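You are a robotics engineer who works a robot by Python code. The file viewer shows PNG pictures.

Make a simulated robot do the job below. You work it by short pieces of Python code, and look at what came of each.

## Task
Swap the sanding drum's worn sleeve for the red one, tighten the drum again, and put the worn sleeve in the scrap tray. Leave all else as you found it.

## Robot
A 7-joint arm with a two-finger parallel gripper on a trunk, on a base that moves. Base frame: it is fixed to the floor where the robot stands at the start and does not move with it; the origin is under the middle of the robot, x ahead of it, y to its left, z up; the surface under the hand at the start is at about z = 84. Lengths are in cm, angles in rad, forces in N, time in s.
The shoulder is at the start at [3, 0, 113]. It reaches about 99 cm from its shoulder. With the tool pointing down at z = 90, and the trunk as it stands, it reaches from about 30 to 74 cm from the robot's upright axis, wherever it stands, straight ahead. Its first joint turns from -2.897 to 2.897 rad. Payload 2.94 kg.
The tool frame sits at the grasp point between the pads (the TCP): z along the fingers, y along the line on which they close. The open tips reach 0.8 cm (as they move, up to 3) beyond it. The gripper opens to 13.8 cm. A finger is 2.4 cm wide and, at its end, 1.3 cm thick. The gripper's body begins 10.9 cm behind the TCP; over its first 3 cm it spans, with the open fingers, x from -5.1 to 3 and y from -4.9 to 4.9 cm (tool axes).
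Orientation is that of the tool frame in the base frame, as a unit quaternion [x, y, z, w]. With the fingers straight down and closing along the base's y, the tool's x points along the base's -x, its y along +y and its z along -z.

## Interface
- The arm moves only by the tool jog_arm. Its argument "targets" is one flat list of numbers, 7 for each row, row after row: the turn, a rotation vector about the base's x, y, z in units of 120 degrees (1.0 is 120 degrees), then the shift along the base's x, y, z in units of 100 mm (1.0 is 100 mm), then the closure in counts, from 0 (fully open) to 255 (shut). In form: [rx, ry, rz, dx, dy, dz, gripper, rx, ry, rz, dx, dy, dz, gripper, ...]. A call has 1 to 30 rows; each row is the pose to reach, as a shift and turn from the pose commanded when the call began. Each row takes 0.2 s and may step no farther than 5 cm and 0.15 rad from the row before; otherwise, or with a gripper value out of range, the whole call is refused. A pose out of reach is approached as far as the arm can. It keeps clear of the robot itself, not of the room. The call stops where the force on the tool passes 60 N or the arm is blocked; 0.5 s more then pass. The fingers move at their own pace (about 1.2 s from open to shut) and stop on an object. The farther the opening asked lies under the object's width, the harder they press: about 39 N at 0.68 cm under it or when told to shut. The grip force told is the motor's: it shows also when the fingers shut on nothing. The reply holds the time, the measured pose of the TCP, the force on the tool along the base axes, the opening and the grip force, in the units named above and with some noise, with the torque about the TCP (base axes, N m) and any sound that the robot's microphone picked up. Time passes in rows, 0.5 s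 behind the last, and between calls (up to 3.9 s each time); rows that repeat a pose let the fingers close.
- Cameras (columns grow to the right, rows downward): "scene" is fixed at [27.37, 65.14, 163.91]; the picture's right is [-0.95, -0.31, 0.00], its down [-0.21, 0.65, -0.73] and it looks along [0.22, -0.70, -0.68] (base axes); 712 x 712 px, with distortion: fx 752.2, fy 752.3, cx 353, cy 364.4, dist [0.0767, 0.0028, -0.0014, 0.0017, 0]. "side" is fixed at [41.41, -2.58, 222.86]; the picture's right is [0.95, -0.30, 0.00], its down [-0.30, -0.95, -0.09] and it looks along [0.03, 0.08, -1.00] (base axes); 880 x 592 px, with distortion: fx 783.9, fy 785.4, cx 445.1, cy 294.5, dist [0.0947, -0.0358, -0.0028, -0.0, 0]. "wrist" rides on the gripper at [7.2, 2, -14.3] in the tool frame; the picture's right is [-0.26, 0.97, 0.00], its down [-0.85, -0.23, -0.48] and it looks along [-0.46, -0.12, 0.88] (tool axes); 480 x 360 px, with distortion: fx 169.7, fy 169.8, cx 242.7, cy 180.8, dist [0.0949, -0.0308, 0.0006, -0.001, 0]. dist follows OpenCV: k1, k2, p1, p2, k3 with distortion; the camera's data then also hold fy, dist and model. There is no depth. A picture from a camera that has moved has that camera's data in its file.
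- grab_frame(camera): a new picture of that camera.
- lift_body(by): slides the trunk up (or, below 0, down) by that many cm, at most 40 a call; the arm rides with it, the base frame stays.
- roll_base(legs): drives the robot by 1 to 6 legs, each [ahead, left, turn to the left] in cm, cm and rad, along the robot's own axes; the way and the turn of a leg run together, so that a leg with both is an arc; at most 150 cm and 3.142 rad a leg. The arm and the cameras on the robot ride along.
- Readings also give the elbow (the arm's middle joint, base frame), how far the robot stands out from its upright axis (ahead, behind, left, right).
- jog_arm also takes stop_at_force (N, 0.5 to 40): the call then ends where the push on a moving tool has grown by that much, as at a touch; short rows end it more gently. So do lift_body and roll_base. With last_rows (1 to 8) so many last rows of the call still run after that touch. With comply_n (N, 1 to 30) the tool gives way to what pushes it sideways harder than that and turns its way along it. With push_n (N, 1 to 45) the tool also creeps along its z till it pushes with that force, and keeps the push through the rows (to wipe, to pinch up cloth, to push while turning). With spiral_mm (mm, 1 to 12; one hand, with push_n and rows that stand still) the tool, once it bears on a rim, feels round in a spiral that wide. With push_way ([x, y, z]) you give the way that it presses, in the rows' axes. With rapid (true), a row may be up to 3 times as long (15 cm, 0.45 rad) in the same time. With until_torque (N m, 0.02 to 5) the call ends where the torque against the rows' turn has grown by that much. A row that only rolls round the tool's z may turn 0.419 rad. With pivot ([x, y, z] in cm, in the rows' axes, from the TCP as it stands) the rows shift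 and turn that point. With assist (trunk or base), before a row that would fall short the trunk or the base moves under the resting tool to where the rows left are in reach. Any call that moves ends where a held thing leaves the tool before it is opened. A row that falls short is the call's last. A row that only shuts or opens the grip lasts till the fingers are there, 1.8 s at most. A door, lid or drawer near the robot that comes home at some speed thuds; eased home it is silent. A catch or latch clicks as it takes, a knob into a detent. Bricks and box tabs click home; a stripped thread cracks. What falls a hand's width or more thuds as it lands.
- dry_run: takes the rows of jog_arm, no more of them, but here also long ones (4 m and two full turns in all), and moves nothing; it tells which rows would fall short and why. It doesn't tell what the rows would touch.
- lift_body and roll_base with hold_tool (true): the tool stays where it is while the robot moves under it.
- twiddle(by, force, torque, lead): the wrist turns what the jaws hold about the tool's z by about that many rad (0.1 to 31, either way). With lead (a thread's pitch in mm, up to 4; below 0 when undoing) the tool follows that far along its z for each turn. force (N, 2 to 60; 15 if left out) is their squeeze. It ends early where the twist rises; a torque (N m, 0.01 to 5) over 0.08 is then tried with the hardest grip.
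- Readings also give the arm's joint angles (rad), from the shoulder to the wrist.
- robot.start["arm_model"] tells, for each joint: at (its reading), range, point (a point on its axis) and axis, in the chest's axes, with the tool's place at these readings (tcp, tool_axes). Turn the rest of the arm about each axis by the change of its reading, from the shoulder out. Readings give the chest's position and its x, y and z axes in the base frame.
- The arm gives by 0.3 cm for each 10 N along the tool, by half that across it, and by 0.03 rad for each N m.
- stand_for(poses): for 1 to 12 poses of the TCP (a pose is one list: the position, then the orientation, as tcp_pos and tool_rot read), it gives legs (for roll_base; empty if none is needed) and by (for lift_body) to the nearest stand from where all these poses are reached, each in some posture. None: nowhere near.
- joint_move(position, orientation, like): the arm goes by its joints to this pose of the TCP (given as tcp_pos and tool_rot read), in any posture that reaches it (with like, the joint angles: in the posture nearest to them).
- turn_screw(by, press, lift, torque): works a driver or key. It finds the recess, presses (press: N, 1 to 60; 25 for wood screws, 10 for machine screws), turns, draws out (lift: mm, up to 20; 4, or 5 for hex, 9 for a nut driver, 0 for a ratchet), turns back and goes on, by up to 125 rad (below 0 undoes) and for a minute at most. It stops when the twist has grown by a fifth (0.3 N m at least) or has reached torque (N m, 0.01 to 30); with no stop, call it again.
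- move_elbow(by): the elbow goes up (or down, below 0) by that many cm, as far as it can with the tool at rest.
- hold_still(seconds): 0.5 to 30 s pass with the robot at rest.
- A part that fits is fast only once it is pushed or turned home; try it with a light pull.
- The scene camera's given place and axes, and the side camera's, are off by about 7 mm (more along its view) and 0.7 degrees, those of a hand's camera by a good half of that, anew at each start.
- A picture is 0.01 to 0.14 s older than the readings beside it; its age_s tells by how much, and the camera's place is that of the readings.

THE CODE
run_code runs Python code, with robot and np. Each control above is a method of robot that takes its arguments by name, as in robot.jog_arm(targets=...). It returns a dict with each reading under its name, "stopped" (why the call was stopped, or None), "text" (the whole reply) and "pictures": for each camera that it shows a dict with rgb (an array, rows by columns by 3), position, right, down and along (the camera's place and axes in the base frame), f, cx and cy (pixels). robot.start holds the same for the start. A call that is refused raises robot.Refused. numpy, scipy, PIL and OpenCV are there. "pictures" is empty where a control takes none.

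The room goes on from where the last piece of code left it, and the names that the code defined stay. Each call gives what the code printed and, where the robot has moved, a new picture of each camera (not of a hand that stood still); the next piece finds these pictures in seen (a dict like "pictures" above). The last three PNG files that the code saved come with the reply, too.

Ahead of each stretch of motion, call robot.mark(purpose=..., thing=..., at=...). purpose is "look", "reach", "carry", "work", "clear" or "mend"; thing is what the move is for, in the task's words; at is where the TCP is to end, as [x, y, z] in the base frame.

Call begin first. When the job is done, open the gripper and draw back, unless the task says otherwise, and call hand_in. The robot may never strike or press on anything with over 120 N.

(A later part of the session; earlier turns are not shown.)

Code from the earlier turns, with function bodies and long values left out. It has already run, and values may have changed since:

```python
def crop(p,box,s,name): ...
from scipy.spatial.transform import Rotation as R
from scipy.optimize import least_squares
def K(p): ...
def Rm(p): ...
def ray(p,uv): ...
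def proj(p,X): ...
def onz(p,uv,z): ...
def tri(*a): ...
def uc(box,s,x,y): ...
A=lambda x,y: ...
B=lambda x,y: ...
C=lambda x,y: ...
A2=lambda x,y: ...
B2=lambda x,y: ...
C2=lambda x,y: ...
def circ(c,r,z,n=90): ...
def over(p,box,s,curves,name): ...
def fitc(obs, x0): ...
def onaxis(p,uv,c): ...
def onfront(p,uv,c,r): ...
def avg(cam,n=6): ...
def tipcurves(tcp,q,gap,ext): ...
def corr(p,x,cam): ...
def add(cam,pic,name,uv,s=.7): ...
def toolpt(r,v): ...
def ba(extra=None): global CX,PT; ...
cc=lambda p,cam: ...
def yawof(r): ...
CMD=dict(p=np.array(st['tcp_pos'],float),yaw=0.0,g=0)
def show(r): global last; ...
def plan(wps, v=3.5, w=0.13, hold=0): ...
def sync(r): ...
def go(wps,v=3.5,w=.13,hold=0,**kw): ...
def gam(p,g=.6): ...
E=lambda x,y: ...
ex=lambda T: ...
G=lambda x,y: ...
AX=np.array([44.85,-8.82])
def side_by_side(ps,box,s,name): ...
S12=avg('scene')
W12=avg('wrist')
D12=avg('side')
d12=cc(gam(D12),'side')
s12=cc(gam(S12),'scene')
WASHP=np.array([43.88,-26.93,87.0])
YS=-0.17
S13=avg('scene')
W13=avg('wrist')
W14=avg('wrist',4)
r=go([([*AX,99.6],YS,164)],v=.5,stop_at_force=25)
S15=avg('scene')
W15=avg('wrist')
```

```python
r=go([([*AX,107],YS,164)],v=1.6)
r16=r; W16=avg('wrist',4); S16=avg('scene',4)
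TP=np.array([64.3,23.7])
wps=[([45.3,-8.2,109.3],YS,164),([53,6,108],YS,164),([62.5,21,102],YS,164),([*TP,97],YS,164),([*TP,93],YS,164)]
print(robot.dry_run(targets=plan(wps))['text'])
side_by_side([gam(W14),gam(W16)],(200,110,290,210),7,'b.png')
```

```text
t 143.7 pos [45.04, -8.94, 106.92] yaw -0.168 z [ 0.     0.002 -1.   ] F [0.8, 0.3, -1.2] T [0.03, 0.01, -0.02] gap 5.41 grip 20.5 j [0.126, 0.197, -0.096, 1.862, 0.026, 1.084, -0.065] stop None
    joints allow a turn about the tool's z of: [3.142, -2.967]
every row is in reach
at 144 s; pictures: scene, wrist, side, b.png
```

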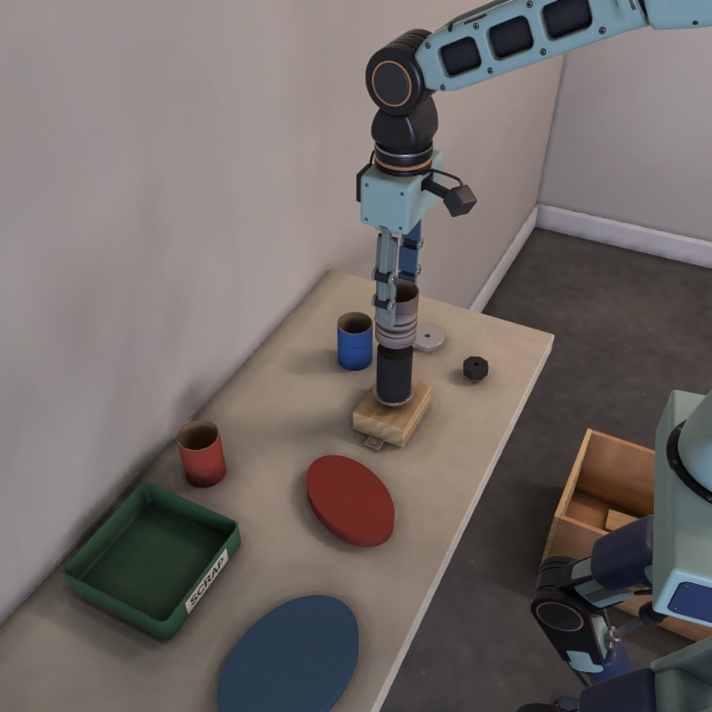

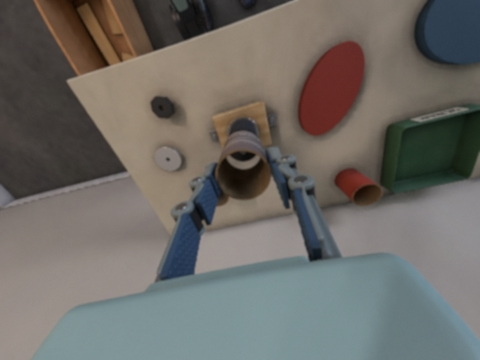

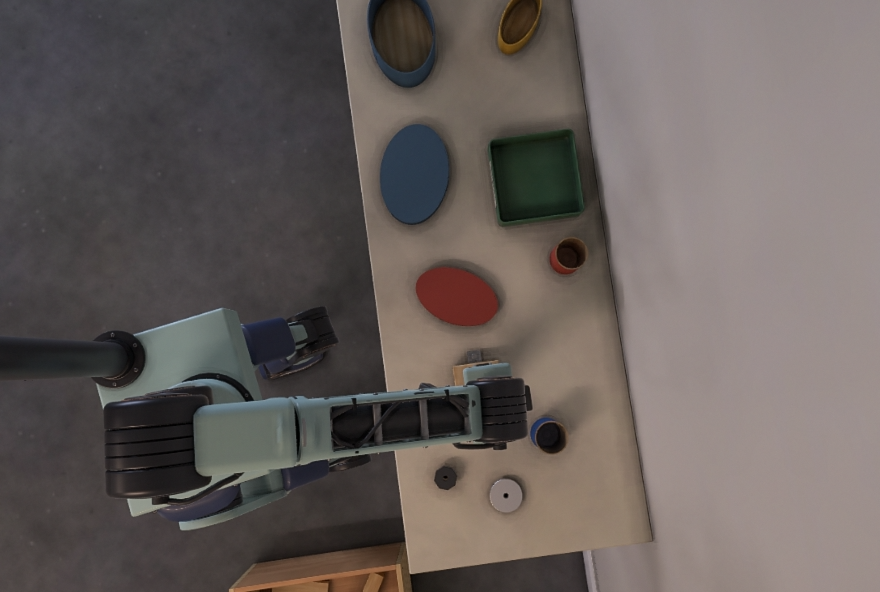

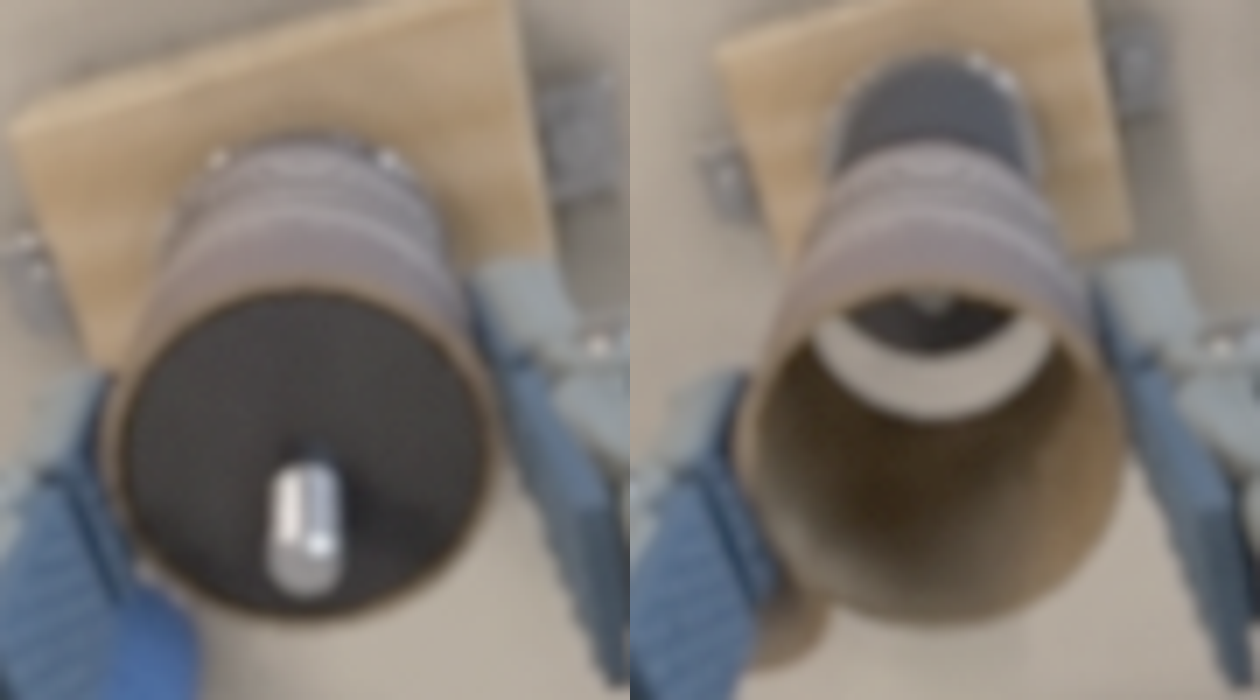

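```python
robot.mark(purpose='carry',thing="the worn sleeve",at=[*TP,91.7])
wps=[([45.0,-8.6,109.3],YS,164),([53,6,108],YS,164),([62.5,21,102],YS,164),([*TP,97],YS,164),([*TP,93],YS,164)]
r=go(wps,v=3.2)
r17=r
r=go([([*TP,90.8],YS,164)],v=.3,stop_at_force=3)
r18=r
S18=avg('scene');W18=avg('wrist')
crop(gam(S18),(60,400,260,640),4,'a.png')
crop(gam(W18),(40,60,320,260),3.5,'b.png')
```

```text
t 147.3 pos [64.4, 23.57, 92.9] yaw -0.168 z [ 0.002  0.004 -1.   ] F [-0.2, -0.4, 0.1] T [-0.03, -0.01, 0.02] gap 5.41 grip 19.8 j [-0.347, 0.988, 0.038, 0.963, -0.031, 1.187, 0.548] stop None
    joints allow a turn about the tool's z of: [2.793, -3.84]
t 149.1 pos [64.51, 23.54, 91.92] yaw -0.168 z [ 0.     0.002 -1.   ] F [-0.2, -0.9, 0.7] T [0.01, 0.01, 0.02] gap 5.41 grip 20.9 j [-0.347, 1.0, 0.038, 0.972, -0.031, 1.169, 0.548] stop stopped in row 7: the force on the tool changed by as much as was asked; the commanded pose now lies on the row's line, as far along as the tool got
    joints allow a turn about the tool's z of: [2.793, -3.84]
    stopped in row 7: the force on the tool changed by as much as was asked; the commanded pose now lies on the row's line, as far along as the tool got
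at 149 s; pictures: scene, wrist, side, a.png, b.png
```

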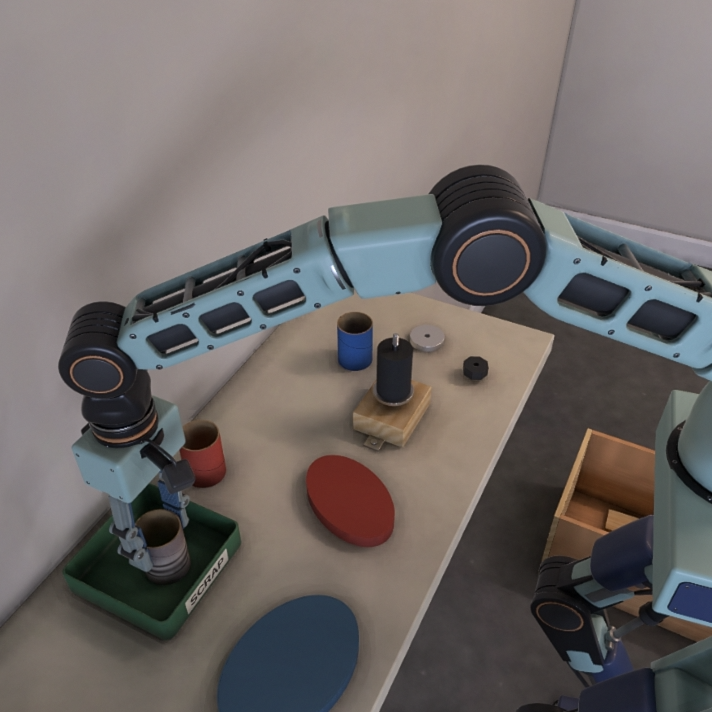

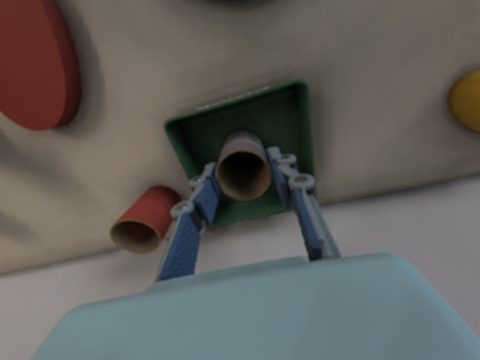

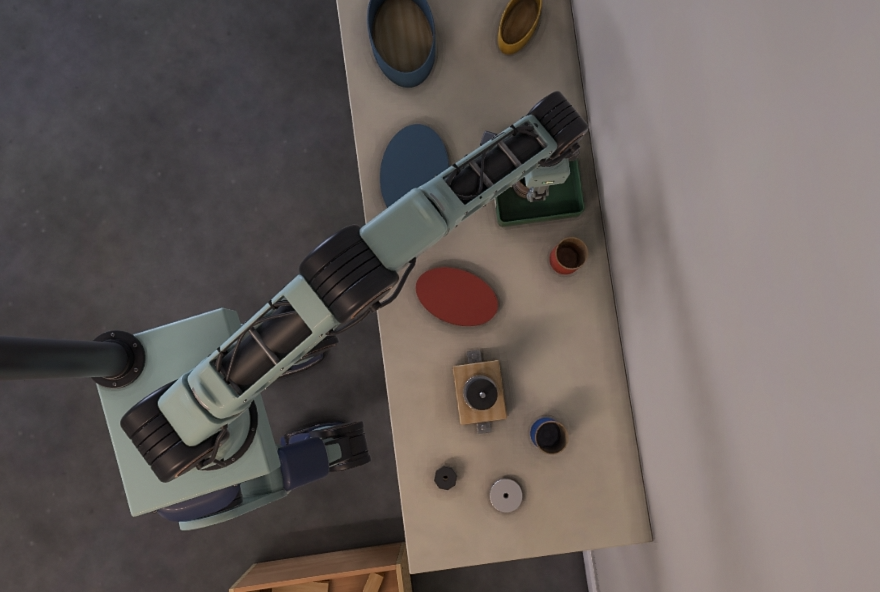

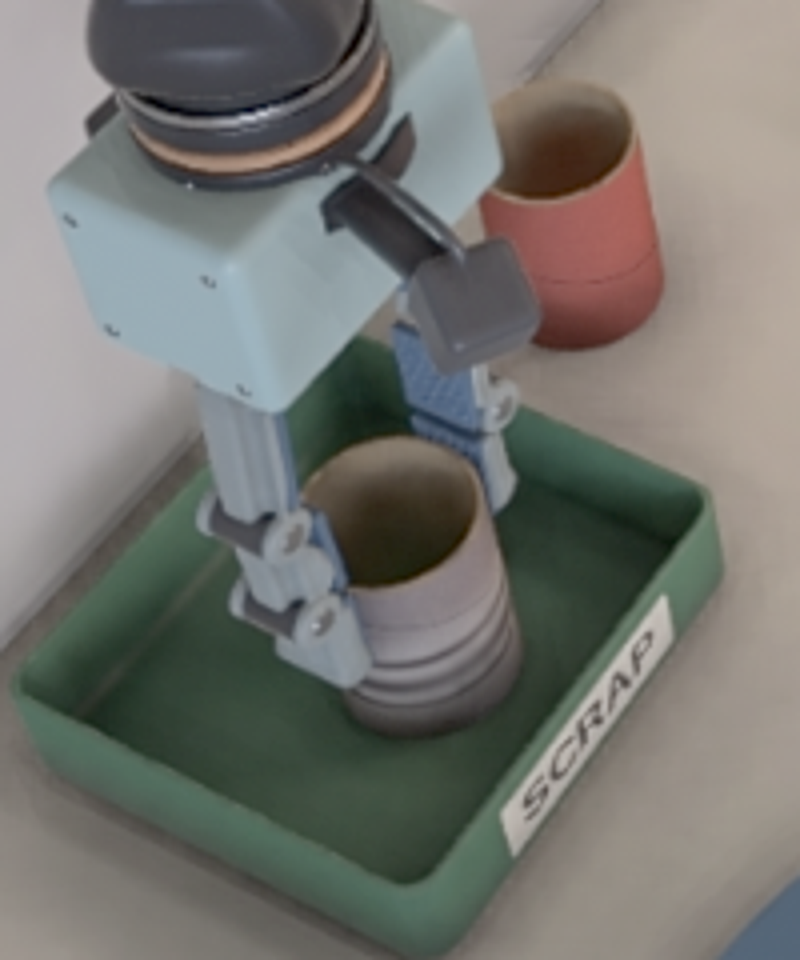

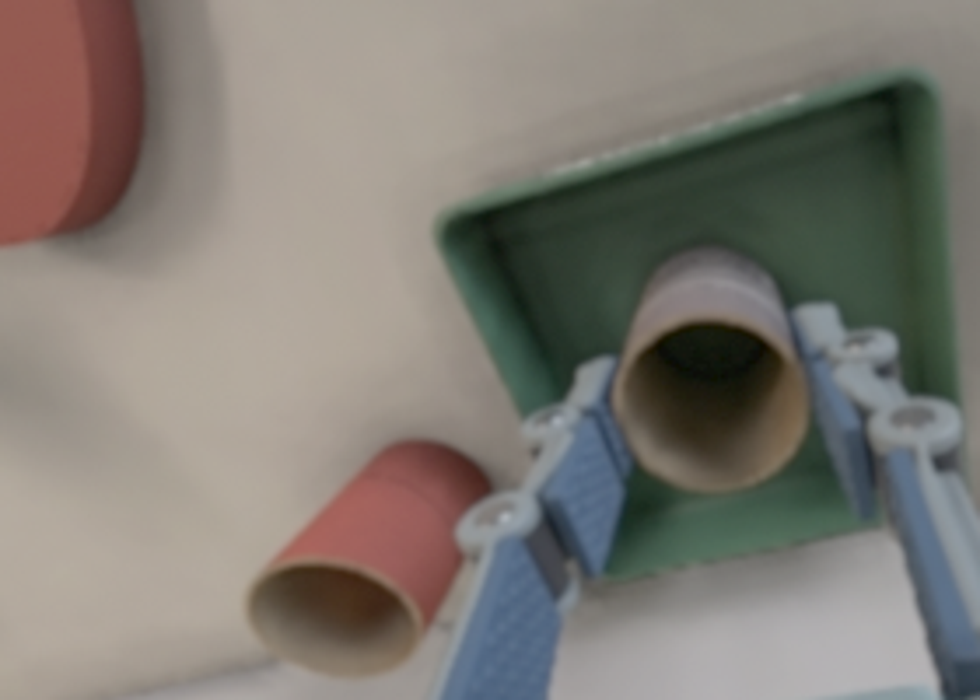

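```python
w18=cc(W18,'wrist'); H=lambda x,y:(w18,uc((40,60),3.5,x,y))
def fitz(obs,z,x0):
    r=least_squares(lambda x:[np.linalg.norm(onz(p,uv,z)[:2]-x[:2])-x[2] for p,uv in obs],x0); return r.x.round(2),np.abs(r.fun).max().round(2)
print(fitz([H(248,607),H(320,559),H(424,625),H(355,676),H(275,568),H(390,578),H(285,657)],91.4,[66,9,2.7]))
w13=cc(W13,'wrist'); H13=lambda x,y:(w13,uc((180,110),7,x,y))
print('ref',fitz([H13(242,455),H13(440,280),H13(642,455),H13(440,638)],97.15,[45,-9,2.7]))
RP=np.array([66.35,8.8])
TRAYP=np.array(r['tcp_pos'])
robot.mark(purpose='clear',thing="the worn sleeve",at=[*TRAYP[:2],97])
r=go([(TRAYP,YS,130)])
robot.mark(purpose='reach',thing="the red sleeve",at=[*RP,91.3])
r=go([([64.5,23.3,96],YS,120),([65.4,16,98],YS,118),([*RP,96],YS,118)],v=3)
r19=r
S19=avg('scene');W19=avg('wrist')
over(cc(gam(W19),'wrist'),(190,100,300,210),8,[circ(RP,2.7,91.4,60),circ(RP,2.7,83.8,60)],'b.png')
```

```text
(array([66.23,  9.28,  2.61]), np.float64(0.04))
ref (array([44.74, -8.81,  2.64]), np.float64(0.0))
t 149.7 pos [64.5, 23.53, 91.91] yaw -0.168 z [ 0.     0.002 -1.   ] F [-0.9, -0.8, 0.0] T [-0.01, -0.01, -0.02] gap 6.79 grip 0.0 j [-0.347, 1.0, 0.038, 0.972, -0.031, 1.169, 0.548] stop None
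    joints allow a turn about the tool's z of: [2.793, -3.84]
t 151.7 pos [66.26, 8.8, 95.92] yaw -0.176 z [ 0.005  0.012 -1.   ] F [-0.2, -0.2, -0.2] T [0.0, 0.01, 0.0] gap 7.34 grip 0.0 j [-0.12, 0.887, 0.03, 1.072, -0.016, 1.18, 0.321] stop None
    joints allow a turn about the tool's z of: [2.967, -3.665]
at 152 s; pictures: scene, wrist, side, b.png
```

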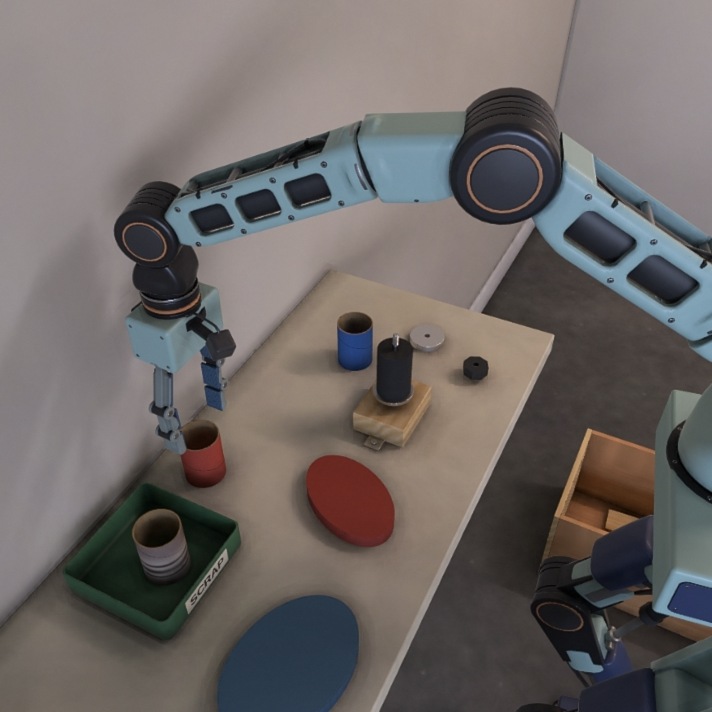

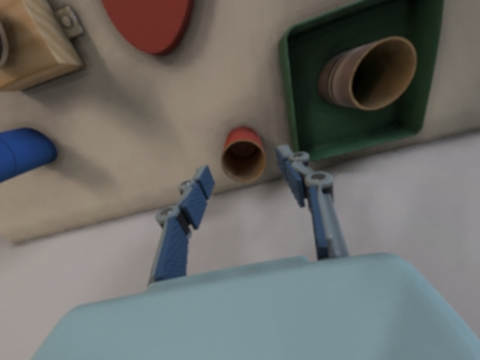

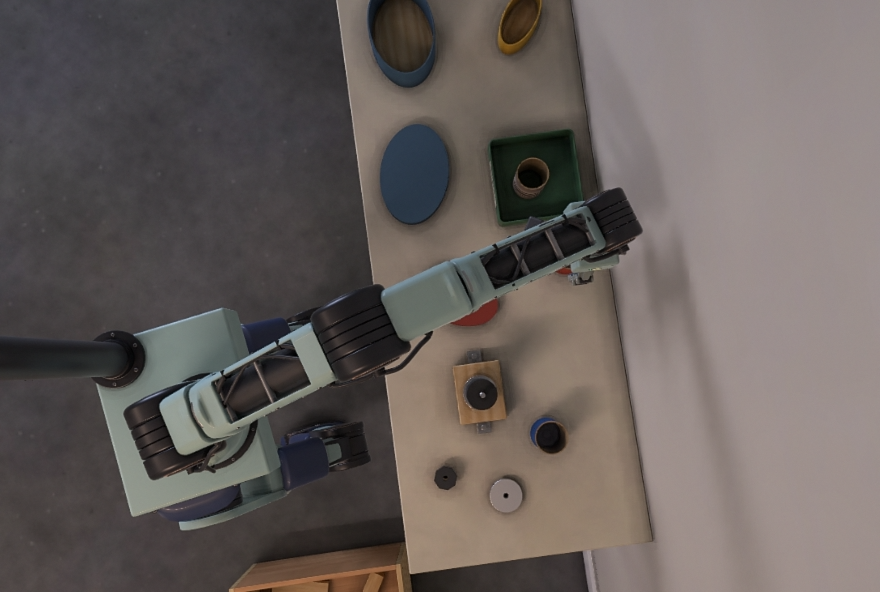

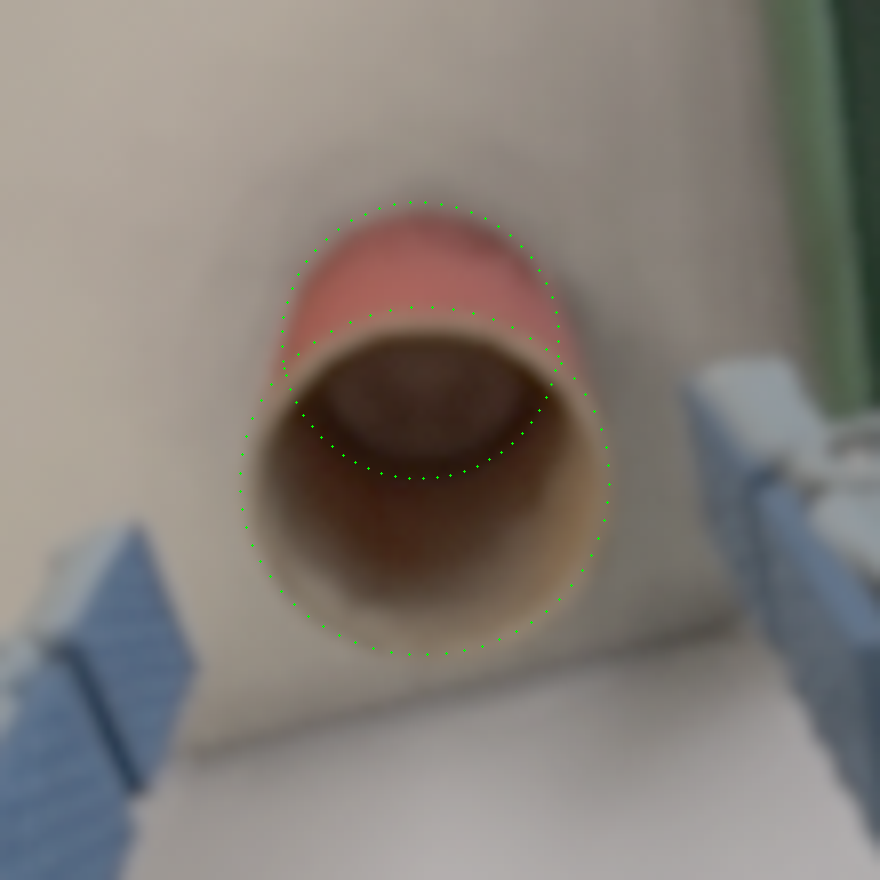

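```python
RP=np.array([66.55,8.88])
r=go([([*RP,91.35],YS,128)],v=1.5)
r20=r
W20=avg('wrist')
side_by_side([gam(W13),gam(W20)],(200,120,290,210),7,'b.png')
```

```text
t 153.0 pos [66.46, 9.06, 91.26] yaw -0.176 z [ 0.003  0.01  -1.   ] F [-0.3, -0.4, -0.4] T [-0.02, 0.0, -0.04] gap 6.97 grip 0.1 j [-0.122, 0.948, 0.028, 1.093, -0.016, 1.1, 0.323] stop None
    joints allow a turn about the tool's z of: [2.967, -3.665]
at 153 s; pictures: scene, wrist, side, b.png
```

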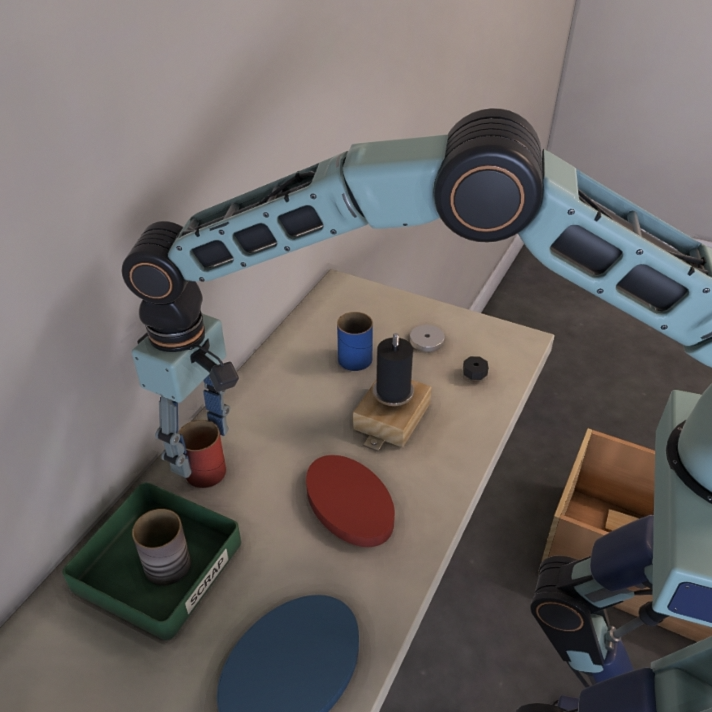

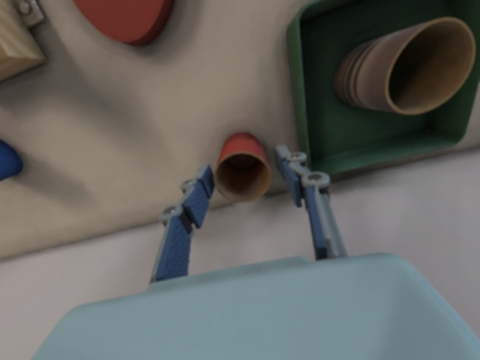

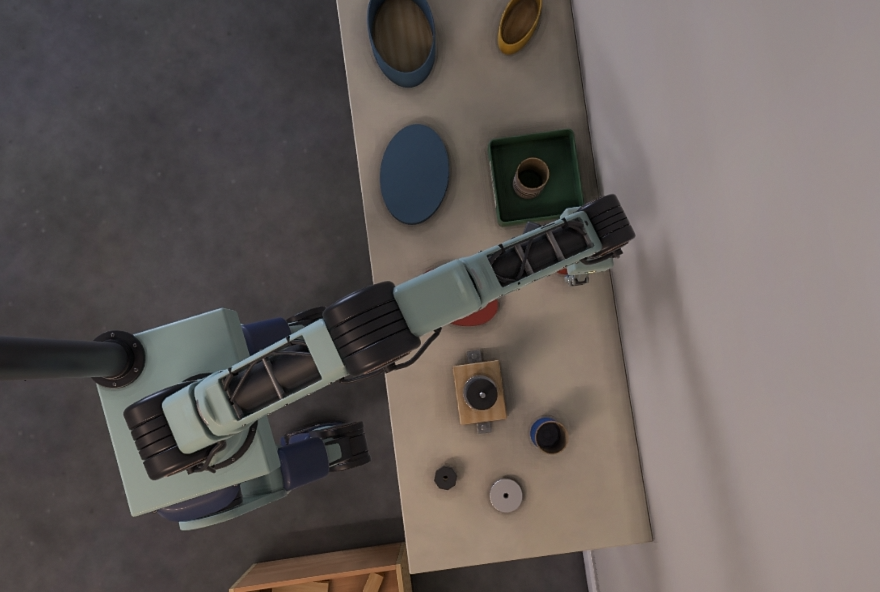

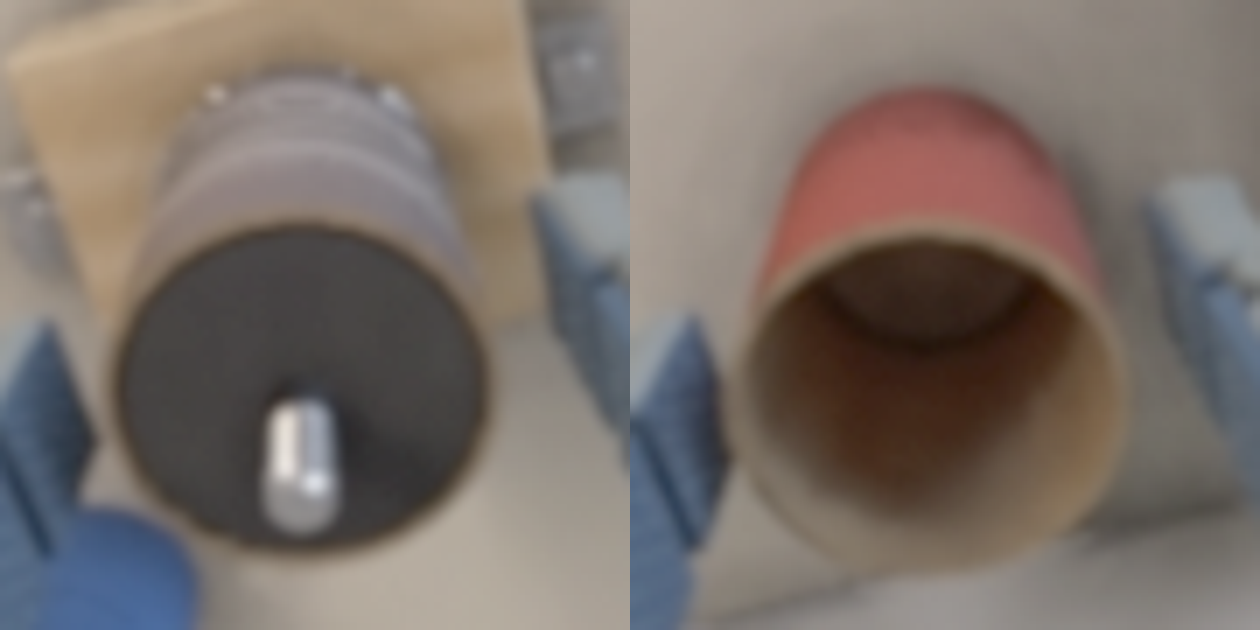

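```python
RP=RP+[.12,-.03]
r=go([([*RP,91.35],YS,157)],hold=3)
r21=r
W21=avg('wrist')
side_by_side([gam(W14),gam(W21)],(200,120,290,210),7,'b.png')
```

```text
t 154.6 pos [66.46, 8.98, 91.32] yaw -0.176 z [ 0.003  0.01  -1.   ] F [0.3, 0.6, -0.5] T [0.01, 0.01, -0.01] gap 5.52 grip 7.8 j [-0.122, 0.949, 0.028, 1.089, -0.016, 1.101, 0.323] stop None
    mean force: [-0.5, -0.13, 0.19]
    joints allow a turn about the tool's z of: [2.967, -3.665]
at 155 s; pictures: scene, wrist, side, b.png
```

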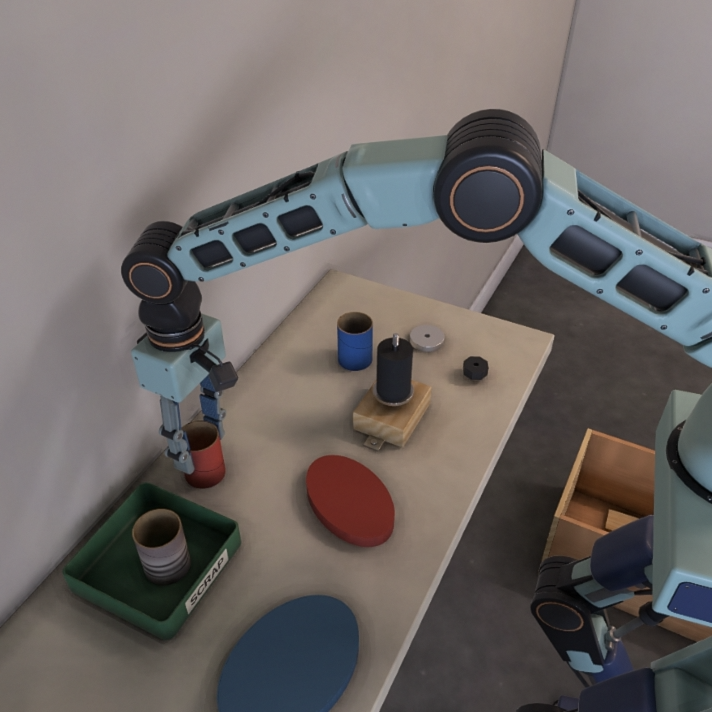

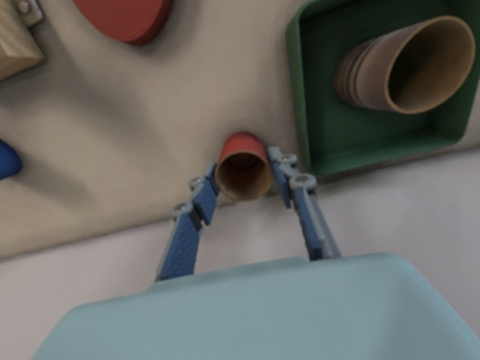

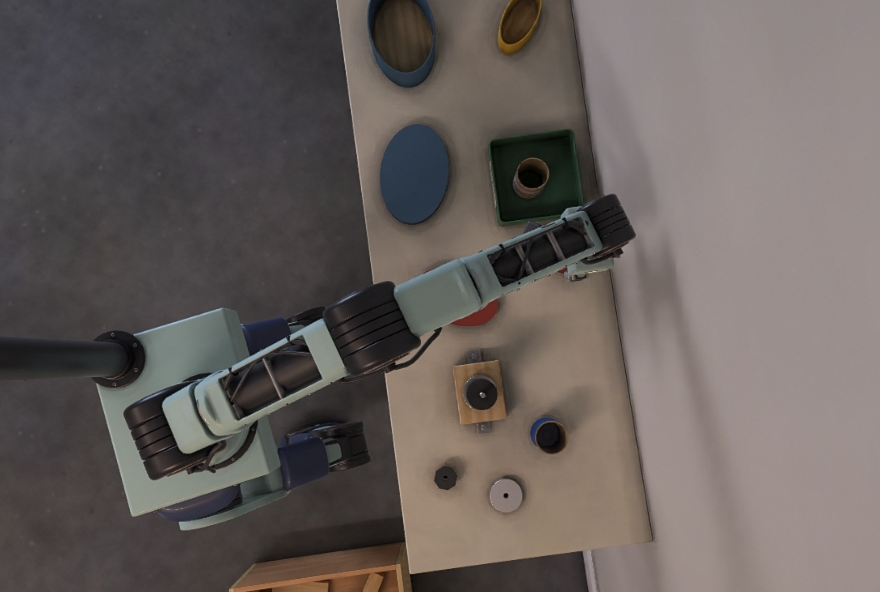

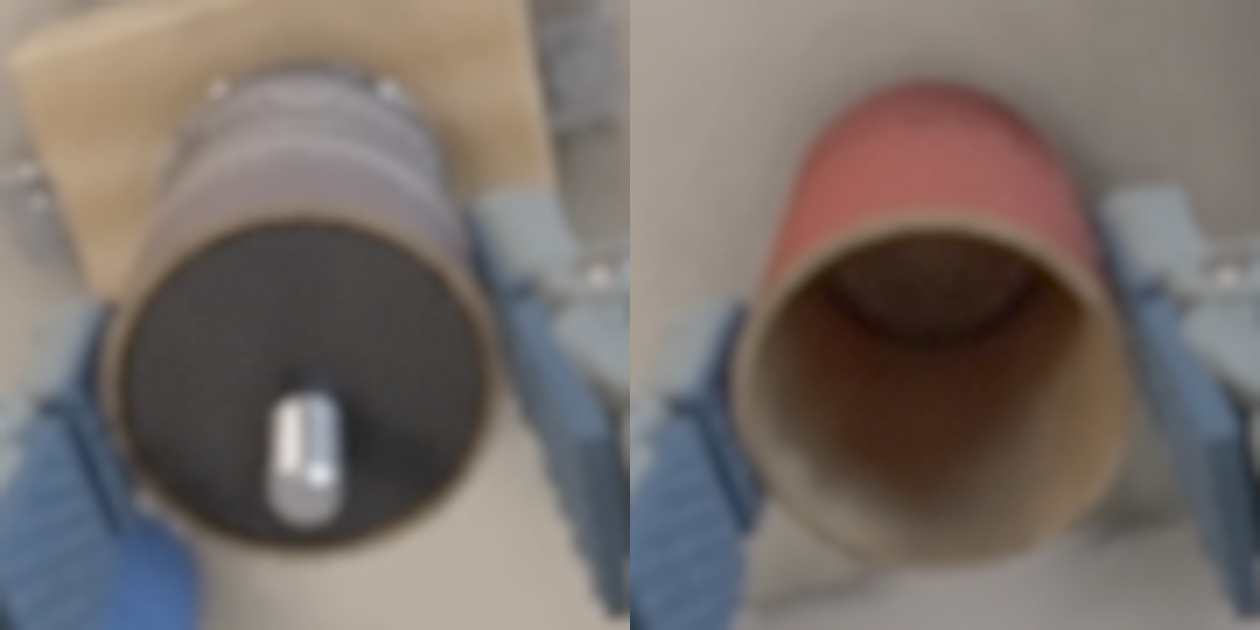

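```python
robot.mark(purpose='carry',thing="the red sleeve",at=[*AX,97.1])
r=go([([66.0,8.6,97],YS,157),([57,1,107.5],YS,157),([47.5,-6.7,109.8],YS,157),([44.83,-8.85,108.2],YS,157),([44.83,-8.85,105.4],YS,157)],v=3)
r22=r
W22=avg('wrist');S22=avg('scene')
side_by_side([gam(W16),gam(W22)],(200,115,290,210),7,'b.png')
side_by_side([gam(S16),gam(S22)],(362,275,432,415),7,'a.png')
```

```text
t 158.1 pos [44.78, -8.85, 105.31] yaw -0.176 z [ 0.003  0.01  -1.   ] F [-0.1, 0.0, -0.3] T [-0.02, 0.05, -0.01] gap 5.52 grip 8.4 j [0.169, 0.211, -0.051, 1.897, 0.023, 1.033, -0.054] stop None
    joints allow a turn about the tool's z of: [3.142, -2.967]
at 158 s; pictures: scene, wrist, side, b.png, a.png
```

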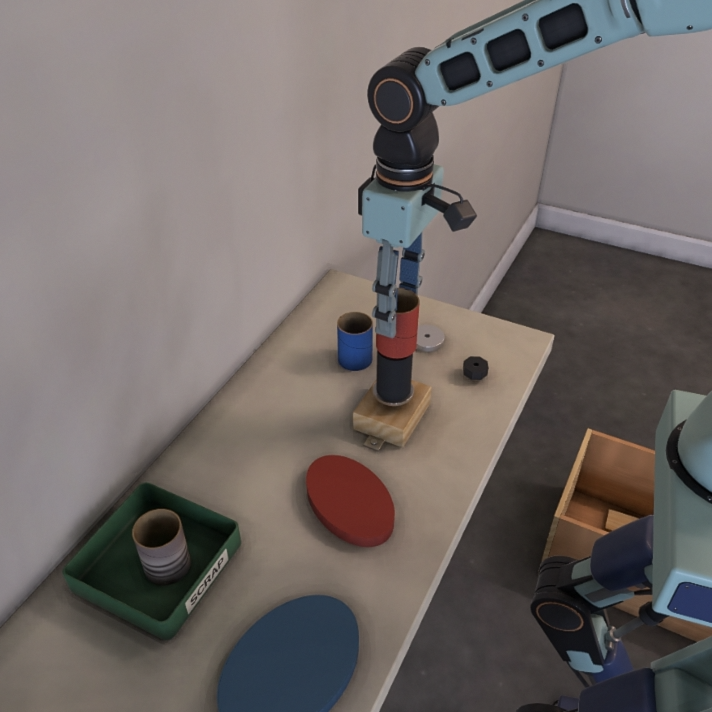

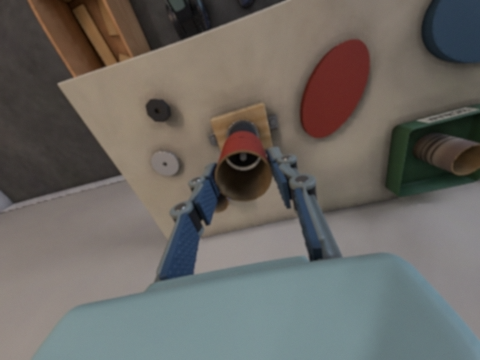

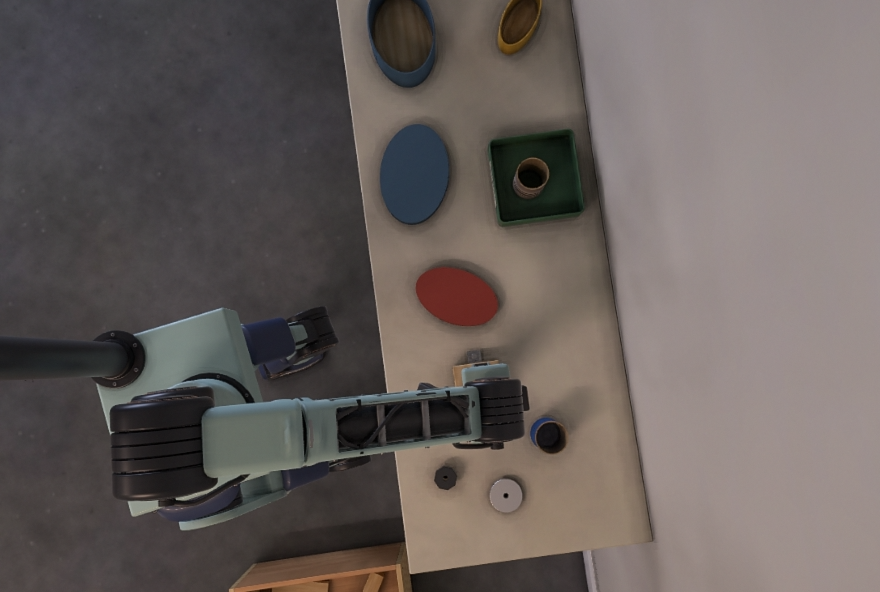

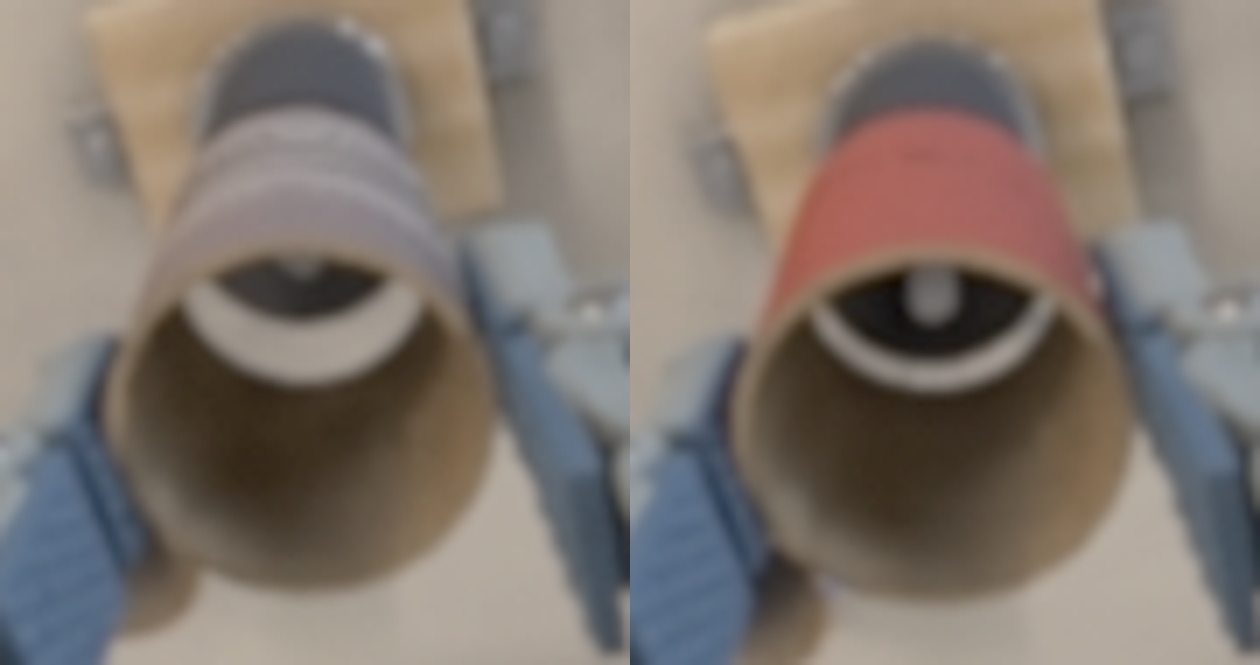

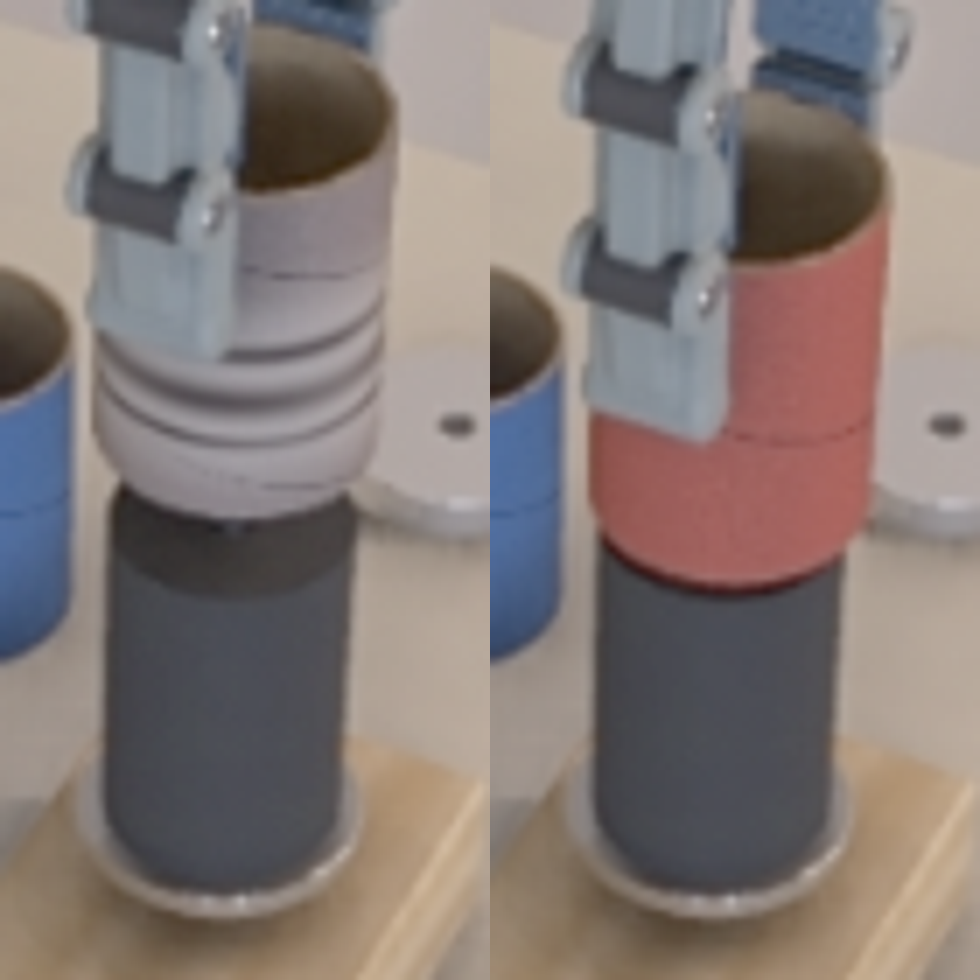

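```python
robot.mark(purpose='work',thing="the red sleeve (slide onto the drum)",at=[44.95,-8.82,97.0])
r=go([([44.96,-8.82,104.9],YS,157),([44.96,-8.82,96.5],YS,157)],v=.45,stop_at_force=4)
r23=r
W23=avg('wrist');S23=avg('scene')
side_by_side([gam(W14),gam(W23)],(200,115,290,210),7,'b.png')
side_by_side([gam(S13),gam(S23)],(362,320,432,415),8,'a.png')
```

```text
t 162.9 pos [44.8, -8.79, 96.77] yaw -0.176 z [ 0.003  0.006 -1.   ] F [-0.3, -1.3, 0.5] T [-0.05, 0.01, 0.0] gap 5.52 grip 8.2 j [0.169, 0.337, -0.049, 1.998, 0.033, 0.806, -0.063] stop stopped in row 21: the force on the tool changed by as much as was asked; the commanded pose now lies on the row's line, as far along as the tool got
    joints allow a turn about the tool's z of: [4.014, -3.84]
    stopped in row 21: the force on the tool changed by as much as was asked; the commanded pose now lies on the row's line, as far along as the tool got
at 163 s; pictures: scene, wrist, side, b.png, a.png
```

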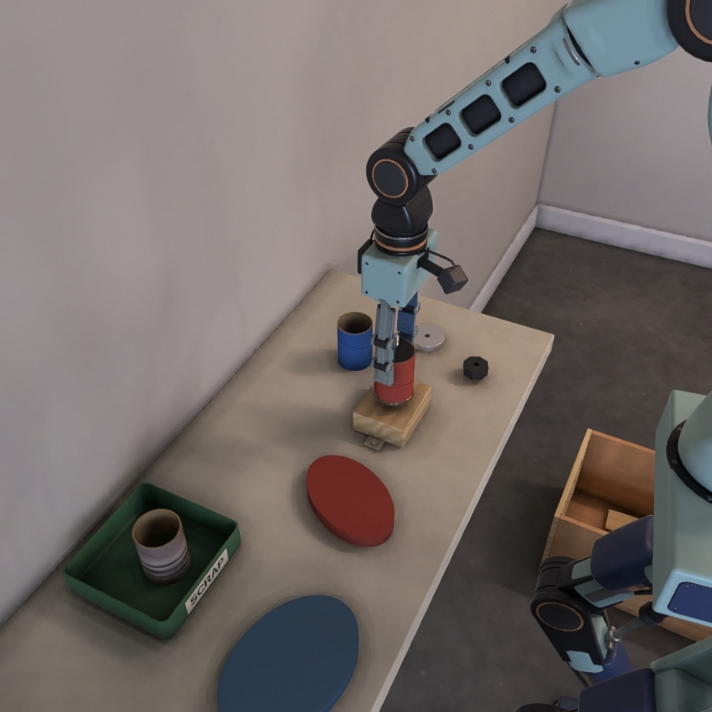

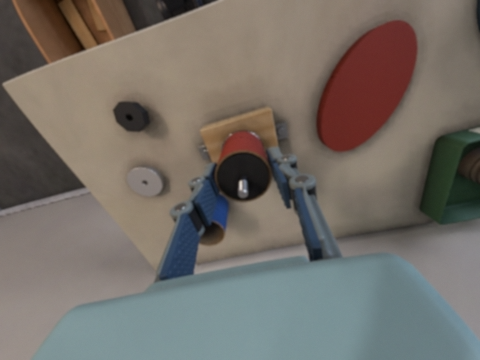

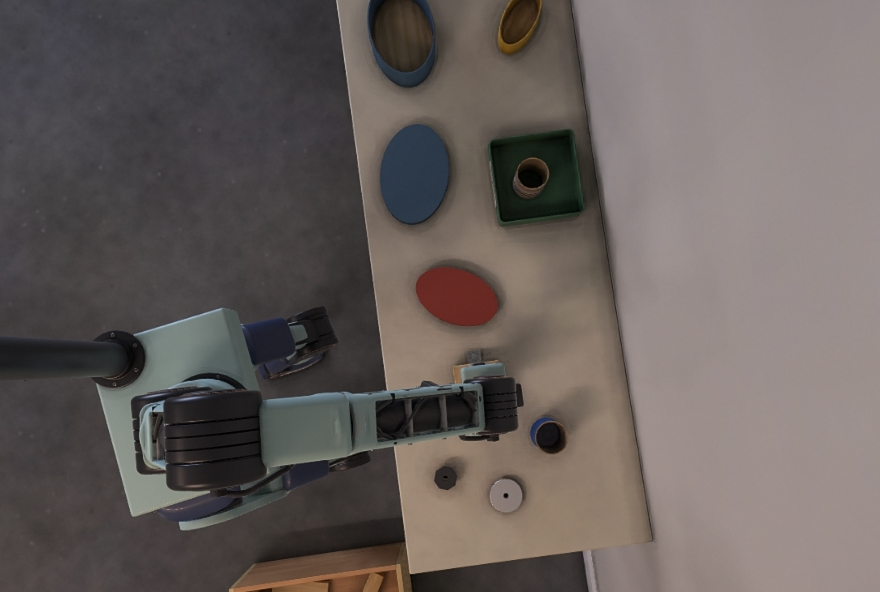

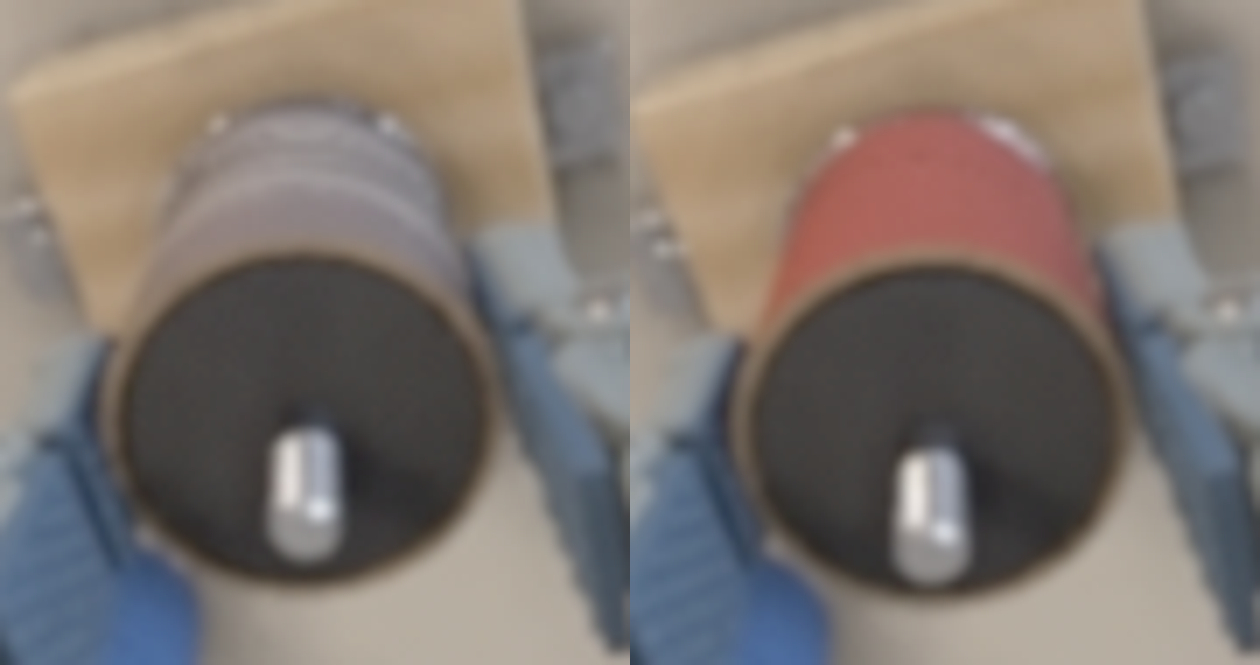

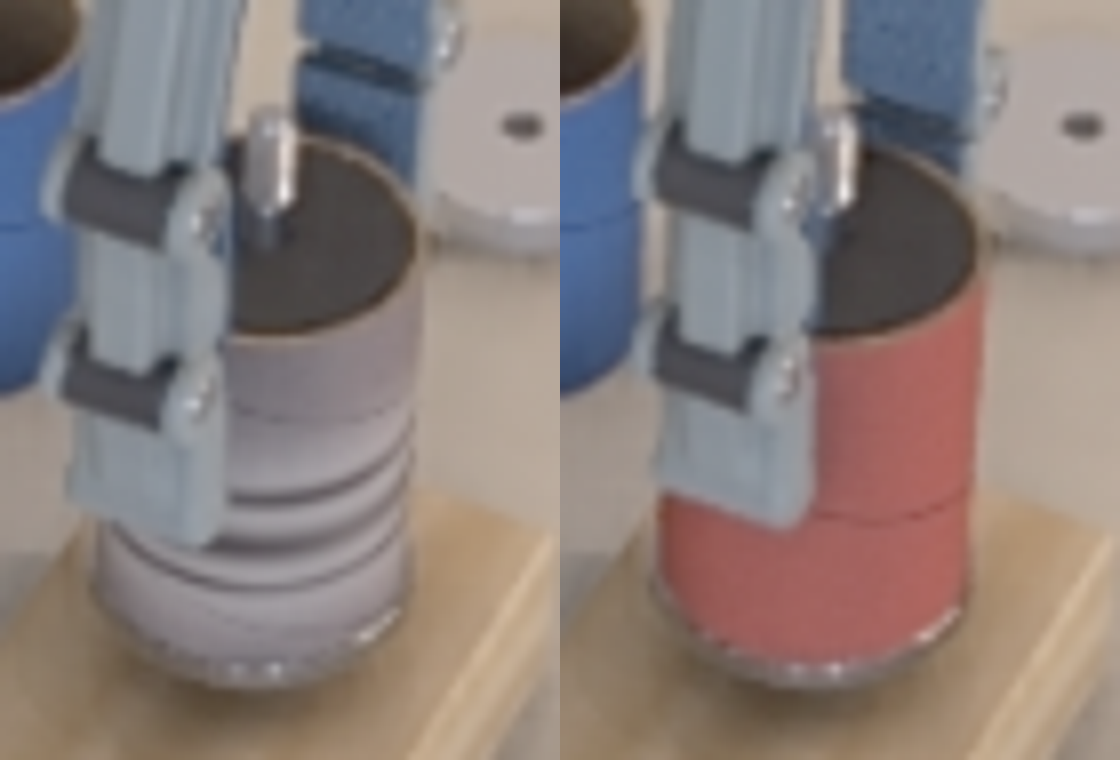

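```python
def leveled(rows):
    z=R.from_quat(last['tool_rot']).apply([0,0,1]); c=np.cross(z,[0,0,-1.])
    X=np.array(rows,float).reshape(-1,7); n=len(X)
    for i in range(n):
        f=min(1,(i+1)/(.6*n))
        X[i,:3]=(R.from_rotvec(X[i,:3]*2*np.pi/3)*R.from_rotvec(c*f)).as_rotvec()/(2*np.pi/3)
    return [int(v) if j%7==6 else float(v) for j,v in enumerate(X.ravel())]
def gol(wps,v=3.5,w=.13,hold=0,**kw):
    r=robot.jog_arm(targets=leveled(plan(wps,v,w,hold)),**kw)
    p,y,g=wps[-1]; CMD.update(p=np.array(p,float),yaw=y,g=g)
    if r['stopped']: sync(r)
    show(r); return r
p0=CMD['p'].copy(); y0=CMD['yaw']
robot.mark(purpose='clear',thing="the red sleeve",at=[*AX,104])
r=go([(p0,y0,125)])
robot.mark(purpose='reach',thing="the drum's washer",at=[*WASHP[:2],87.0])
YW=0.6
r=gol([([*p0[:2],102.6],y0,120),([44.6,-12,105],0,120),([44.0,-24,100],.45,122),([*WASHP[:2],93],YW,125),([*WASHP[:2],87.05],YW,128)],v=3)
r24=r
W24=avg('wrist');S24=avg('scene')
side_by_side([gam(W12),gam(W24)],(200,120,290,210),7,'b.png')
side_by_side([gam(S12),gam(S24)],(362,310,462,415),6,'a.png')
```

```text
t 163.8 pos [44.79, -8.77, 96.76] yaw -0.176 z [ 0.001  0.006 -1.   ] F [0.9, 0.5, 0.1] T [-0.02, -0.03, -0.03] gap 7.08 grip 0.1 j [0.169, 0.337, -0.049, 2.0, 0.031, 0.805, -0.061] stop None
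    mean force: [0.19, -0.15, -0.05]
    joints allow a turn about the tool's z of: [4.014, -3.84]
t 167.0 pos [43.85, -26.89, 87.12] yaw 0.601 z [-0.005  0.003 -1.   ] F [0.8, -0.5, 0.8] T [0.0, 0.0, 0.02] gap 7.02 grip 0.0 j [0.565, 0.653, -0.023, 1.817, 0.023, 0.677, -1.203] stop None
    joints allow a turn about the tool's z of: [5.061, -2.618]
at 167 s; pictures: scene, wrist, side, b.png, a.png
```

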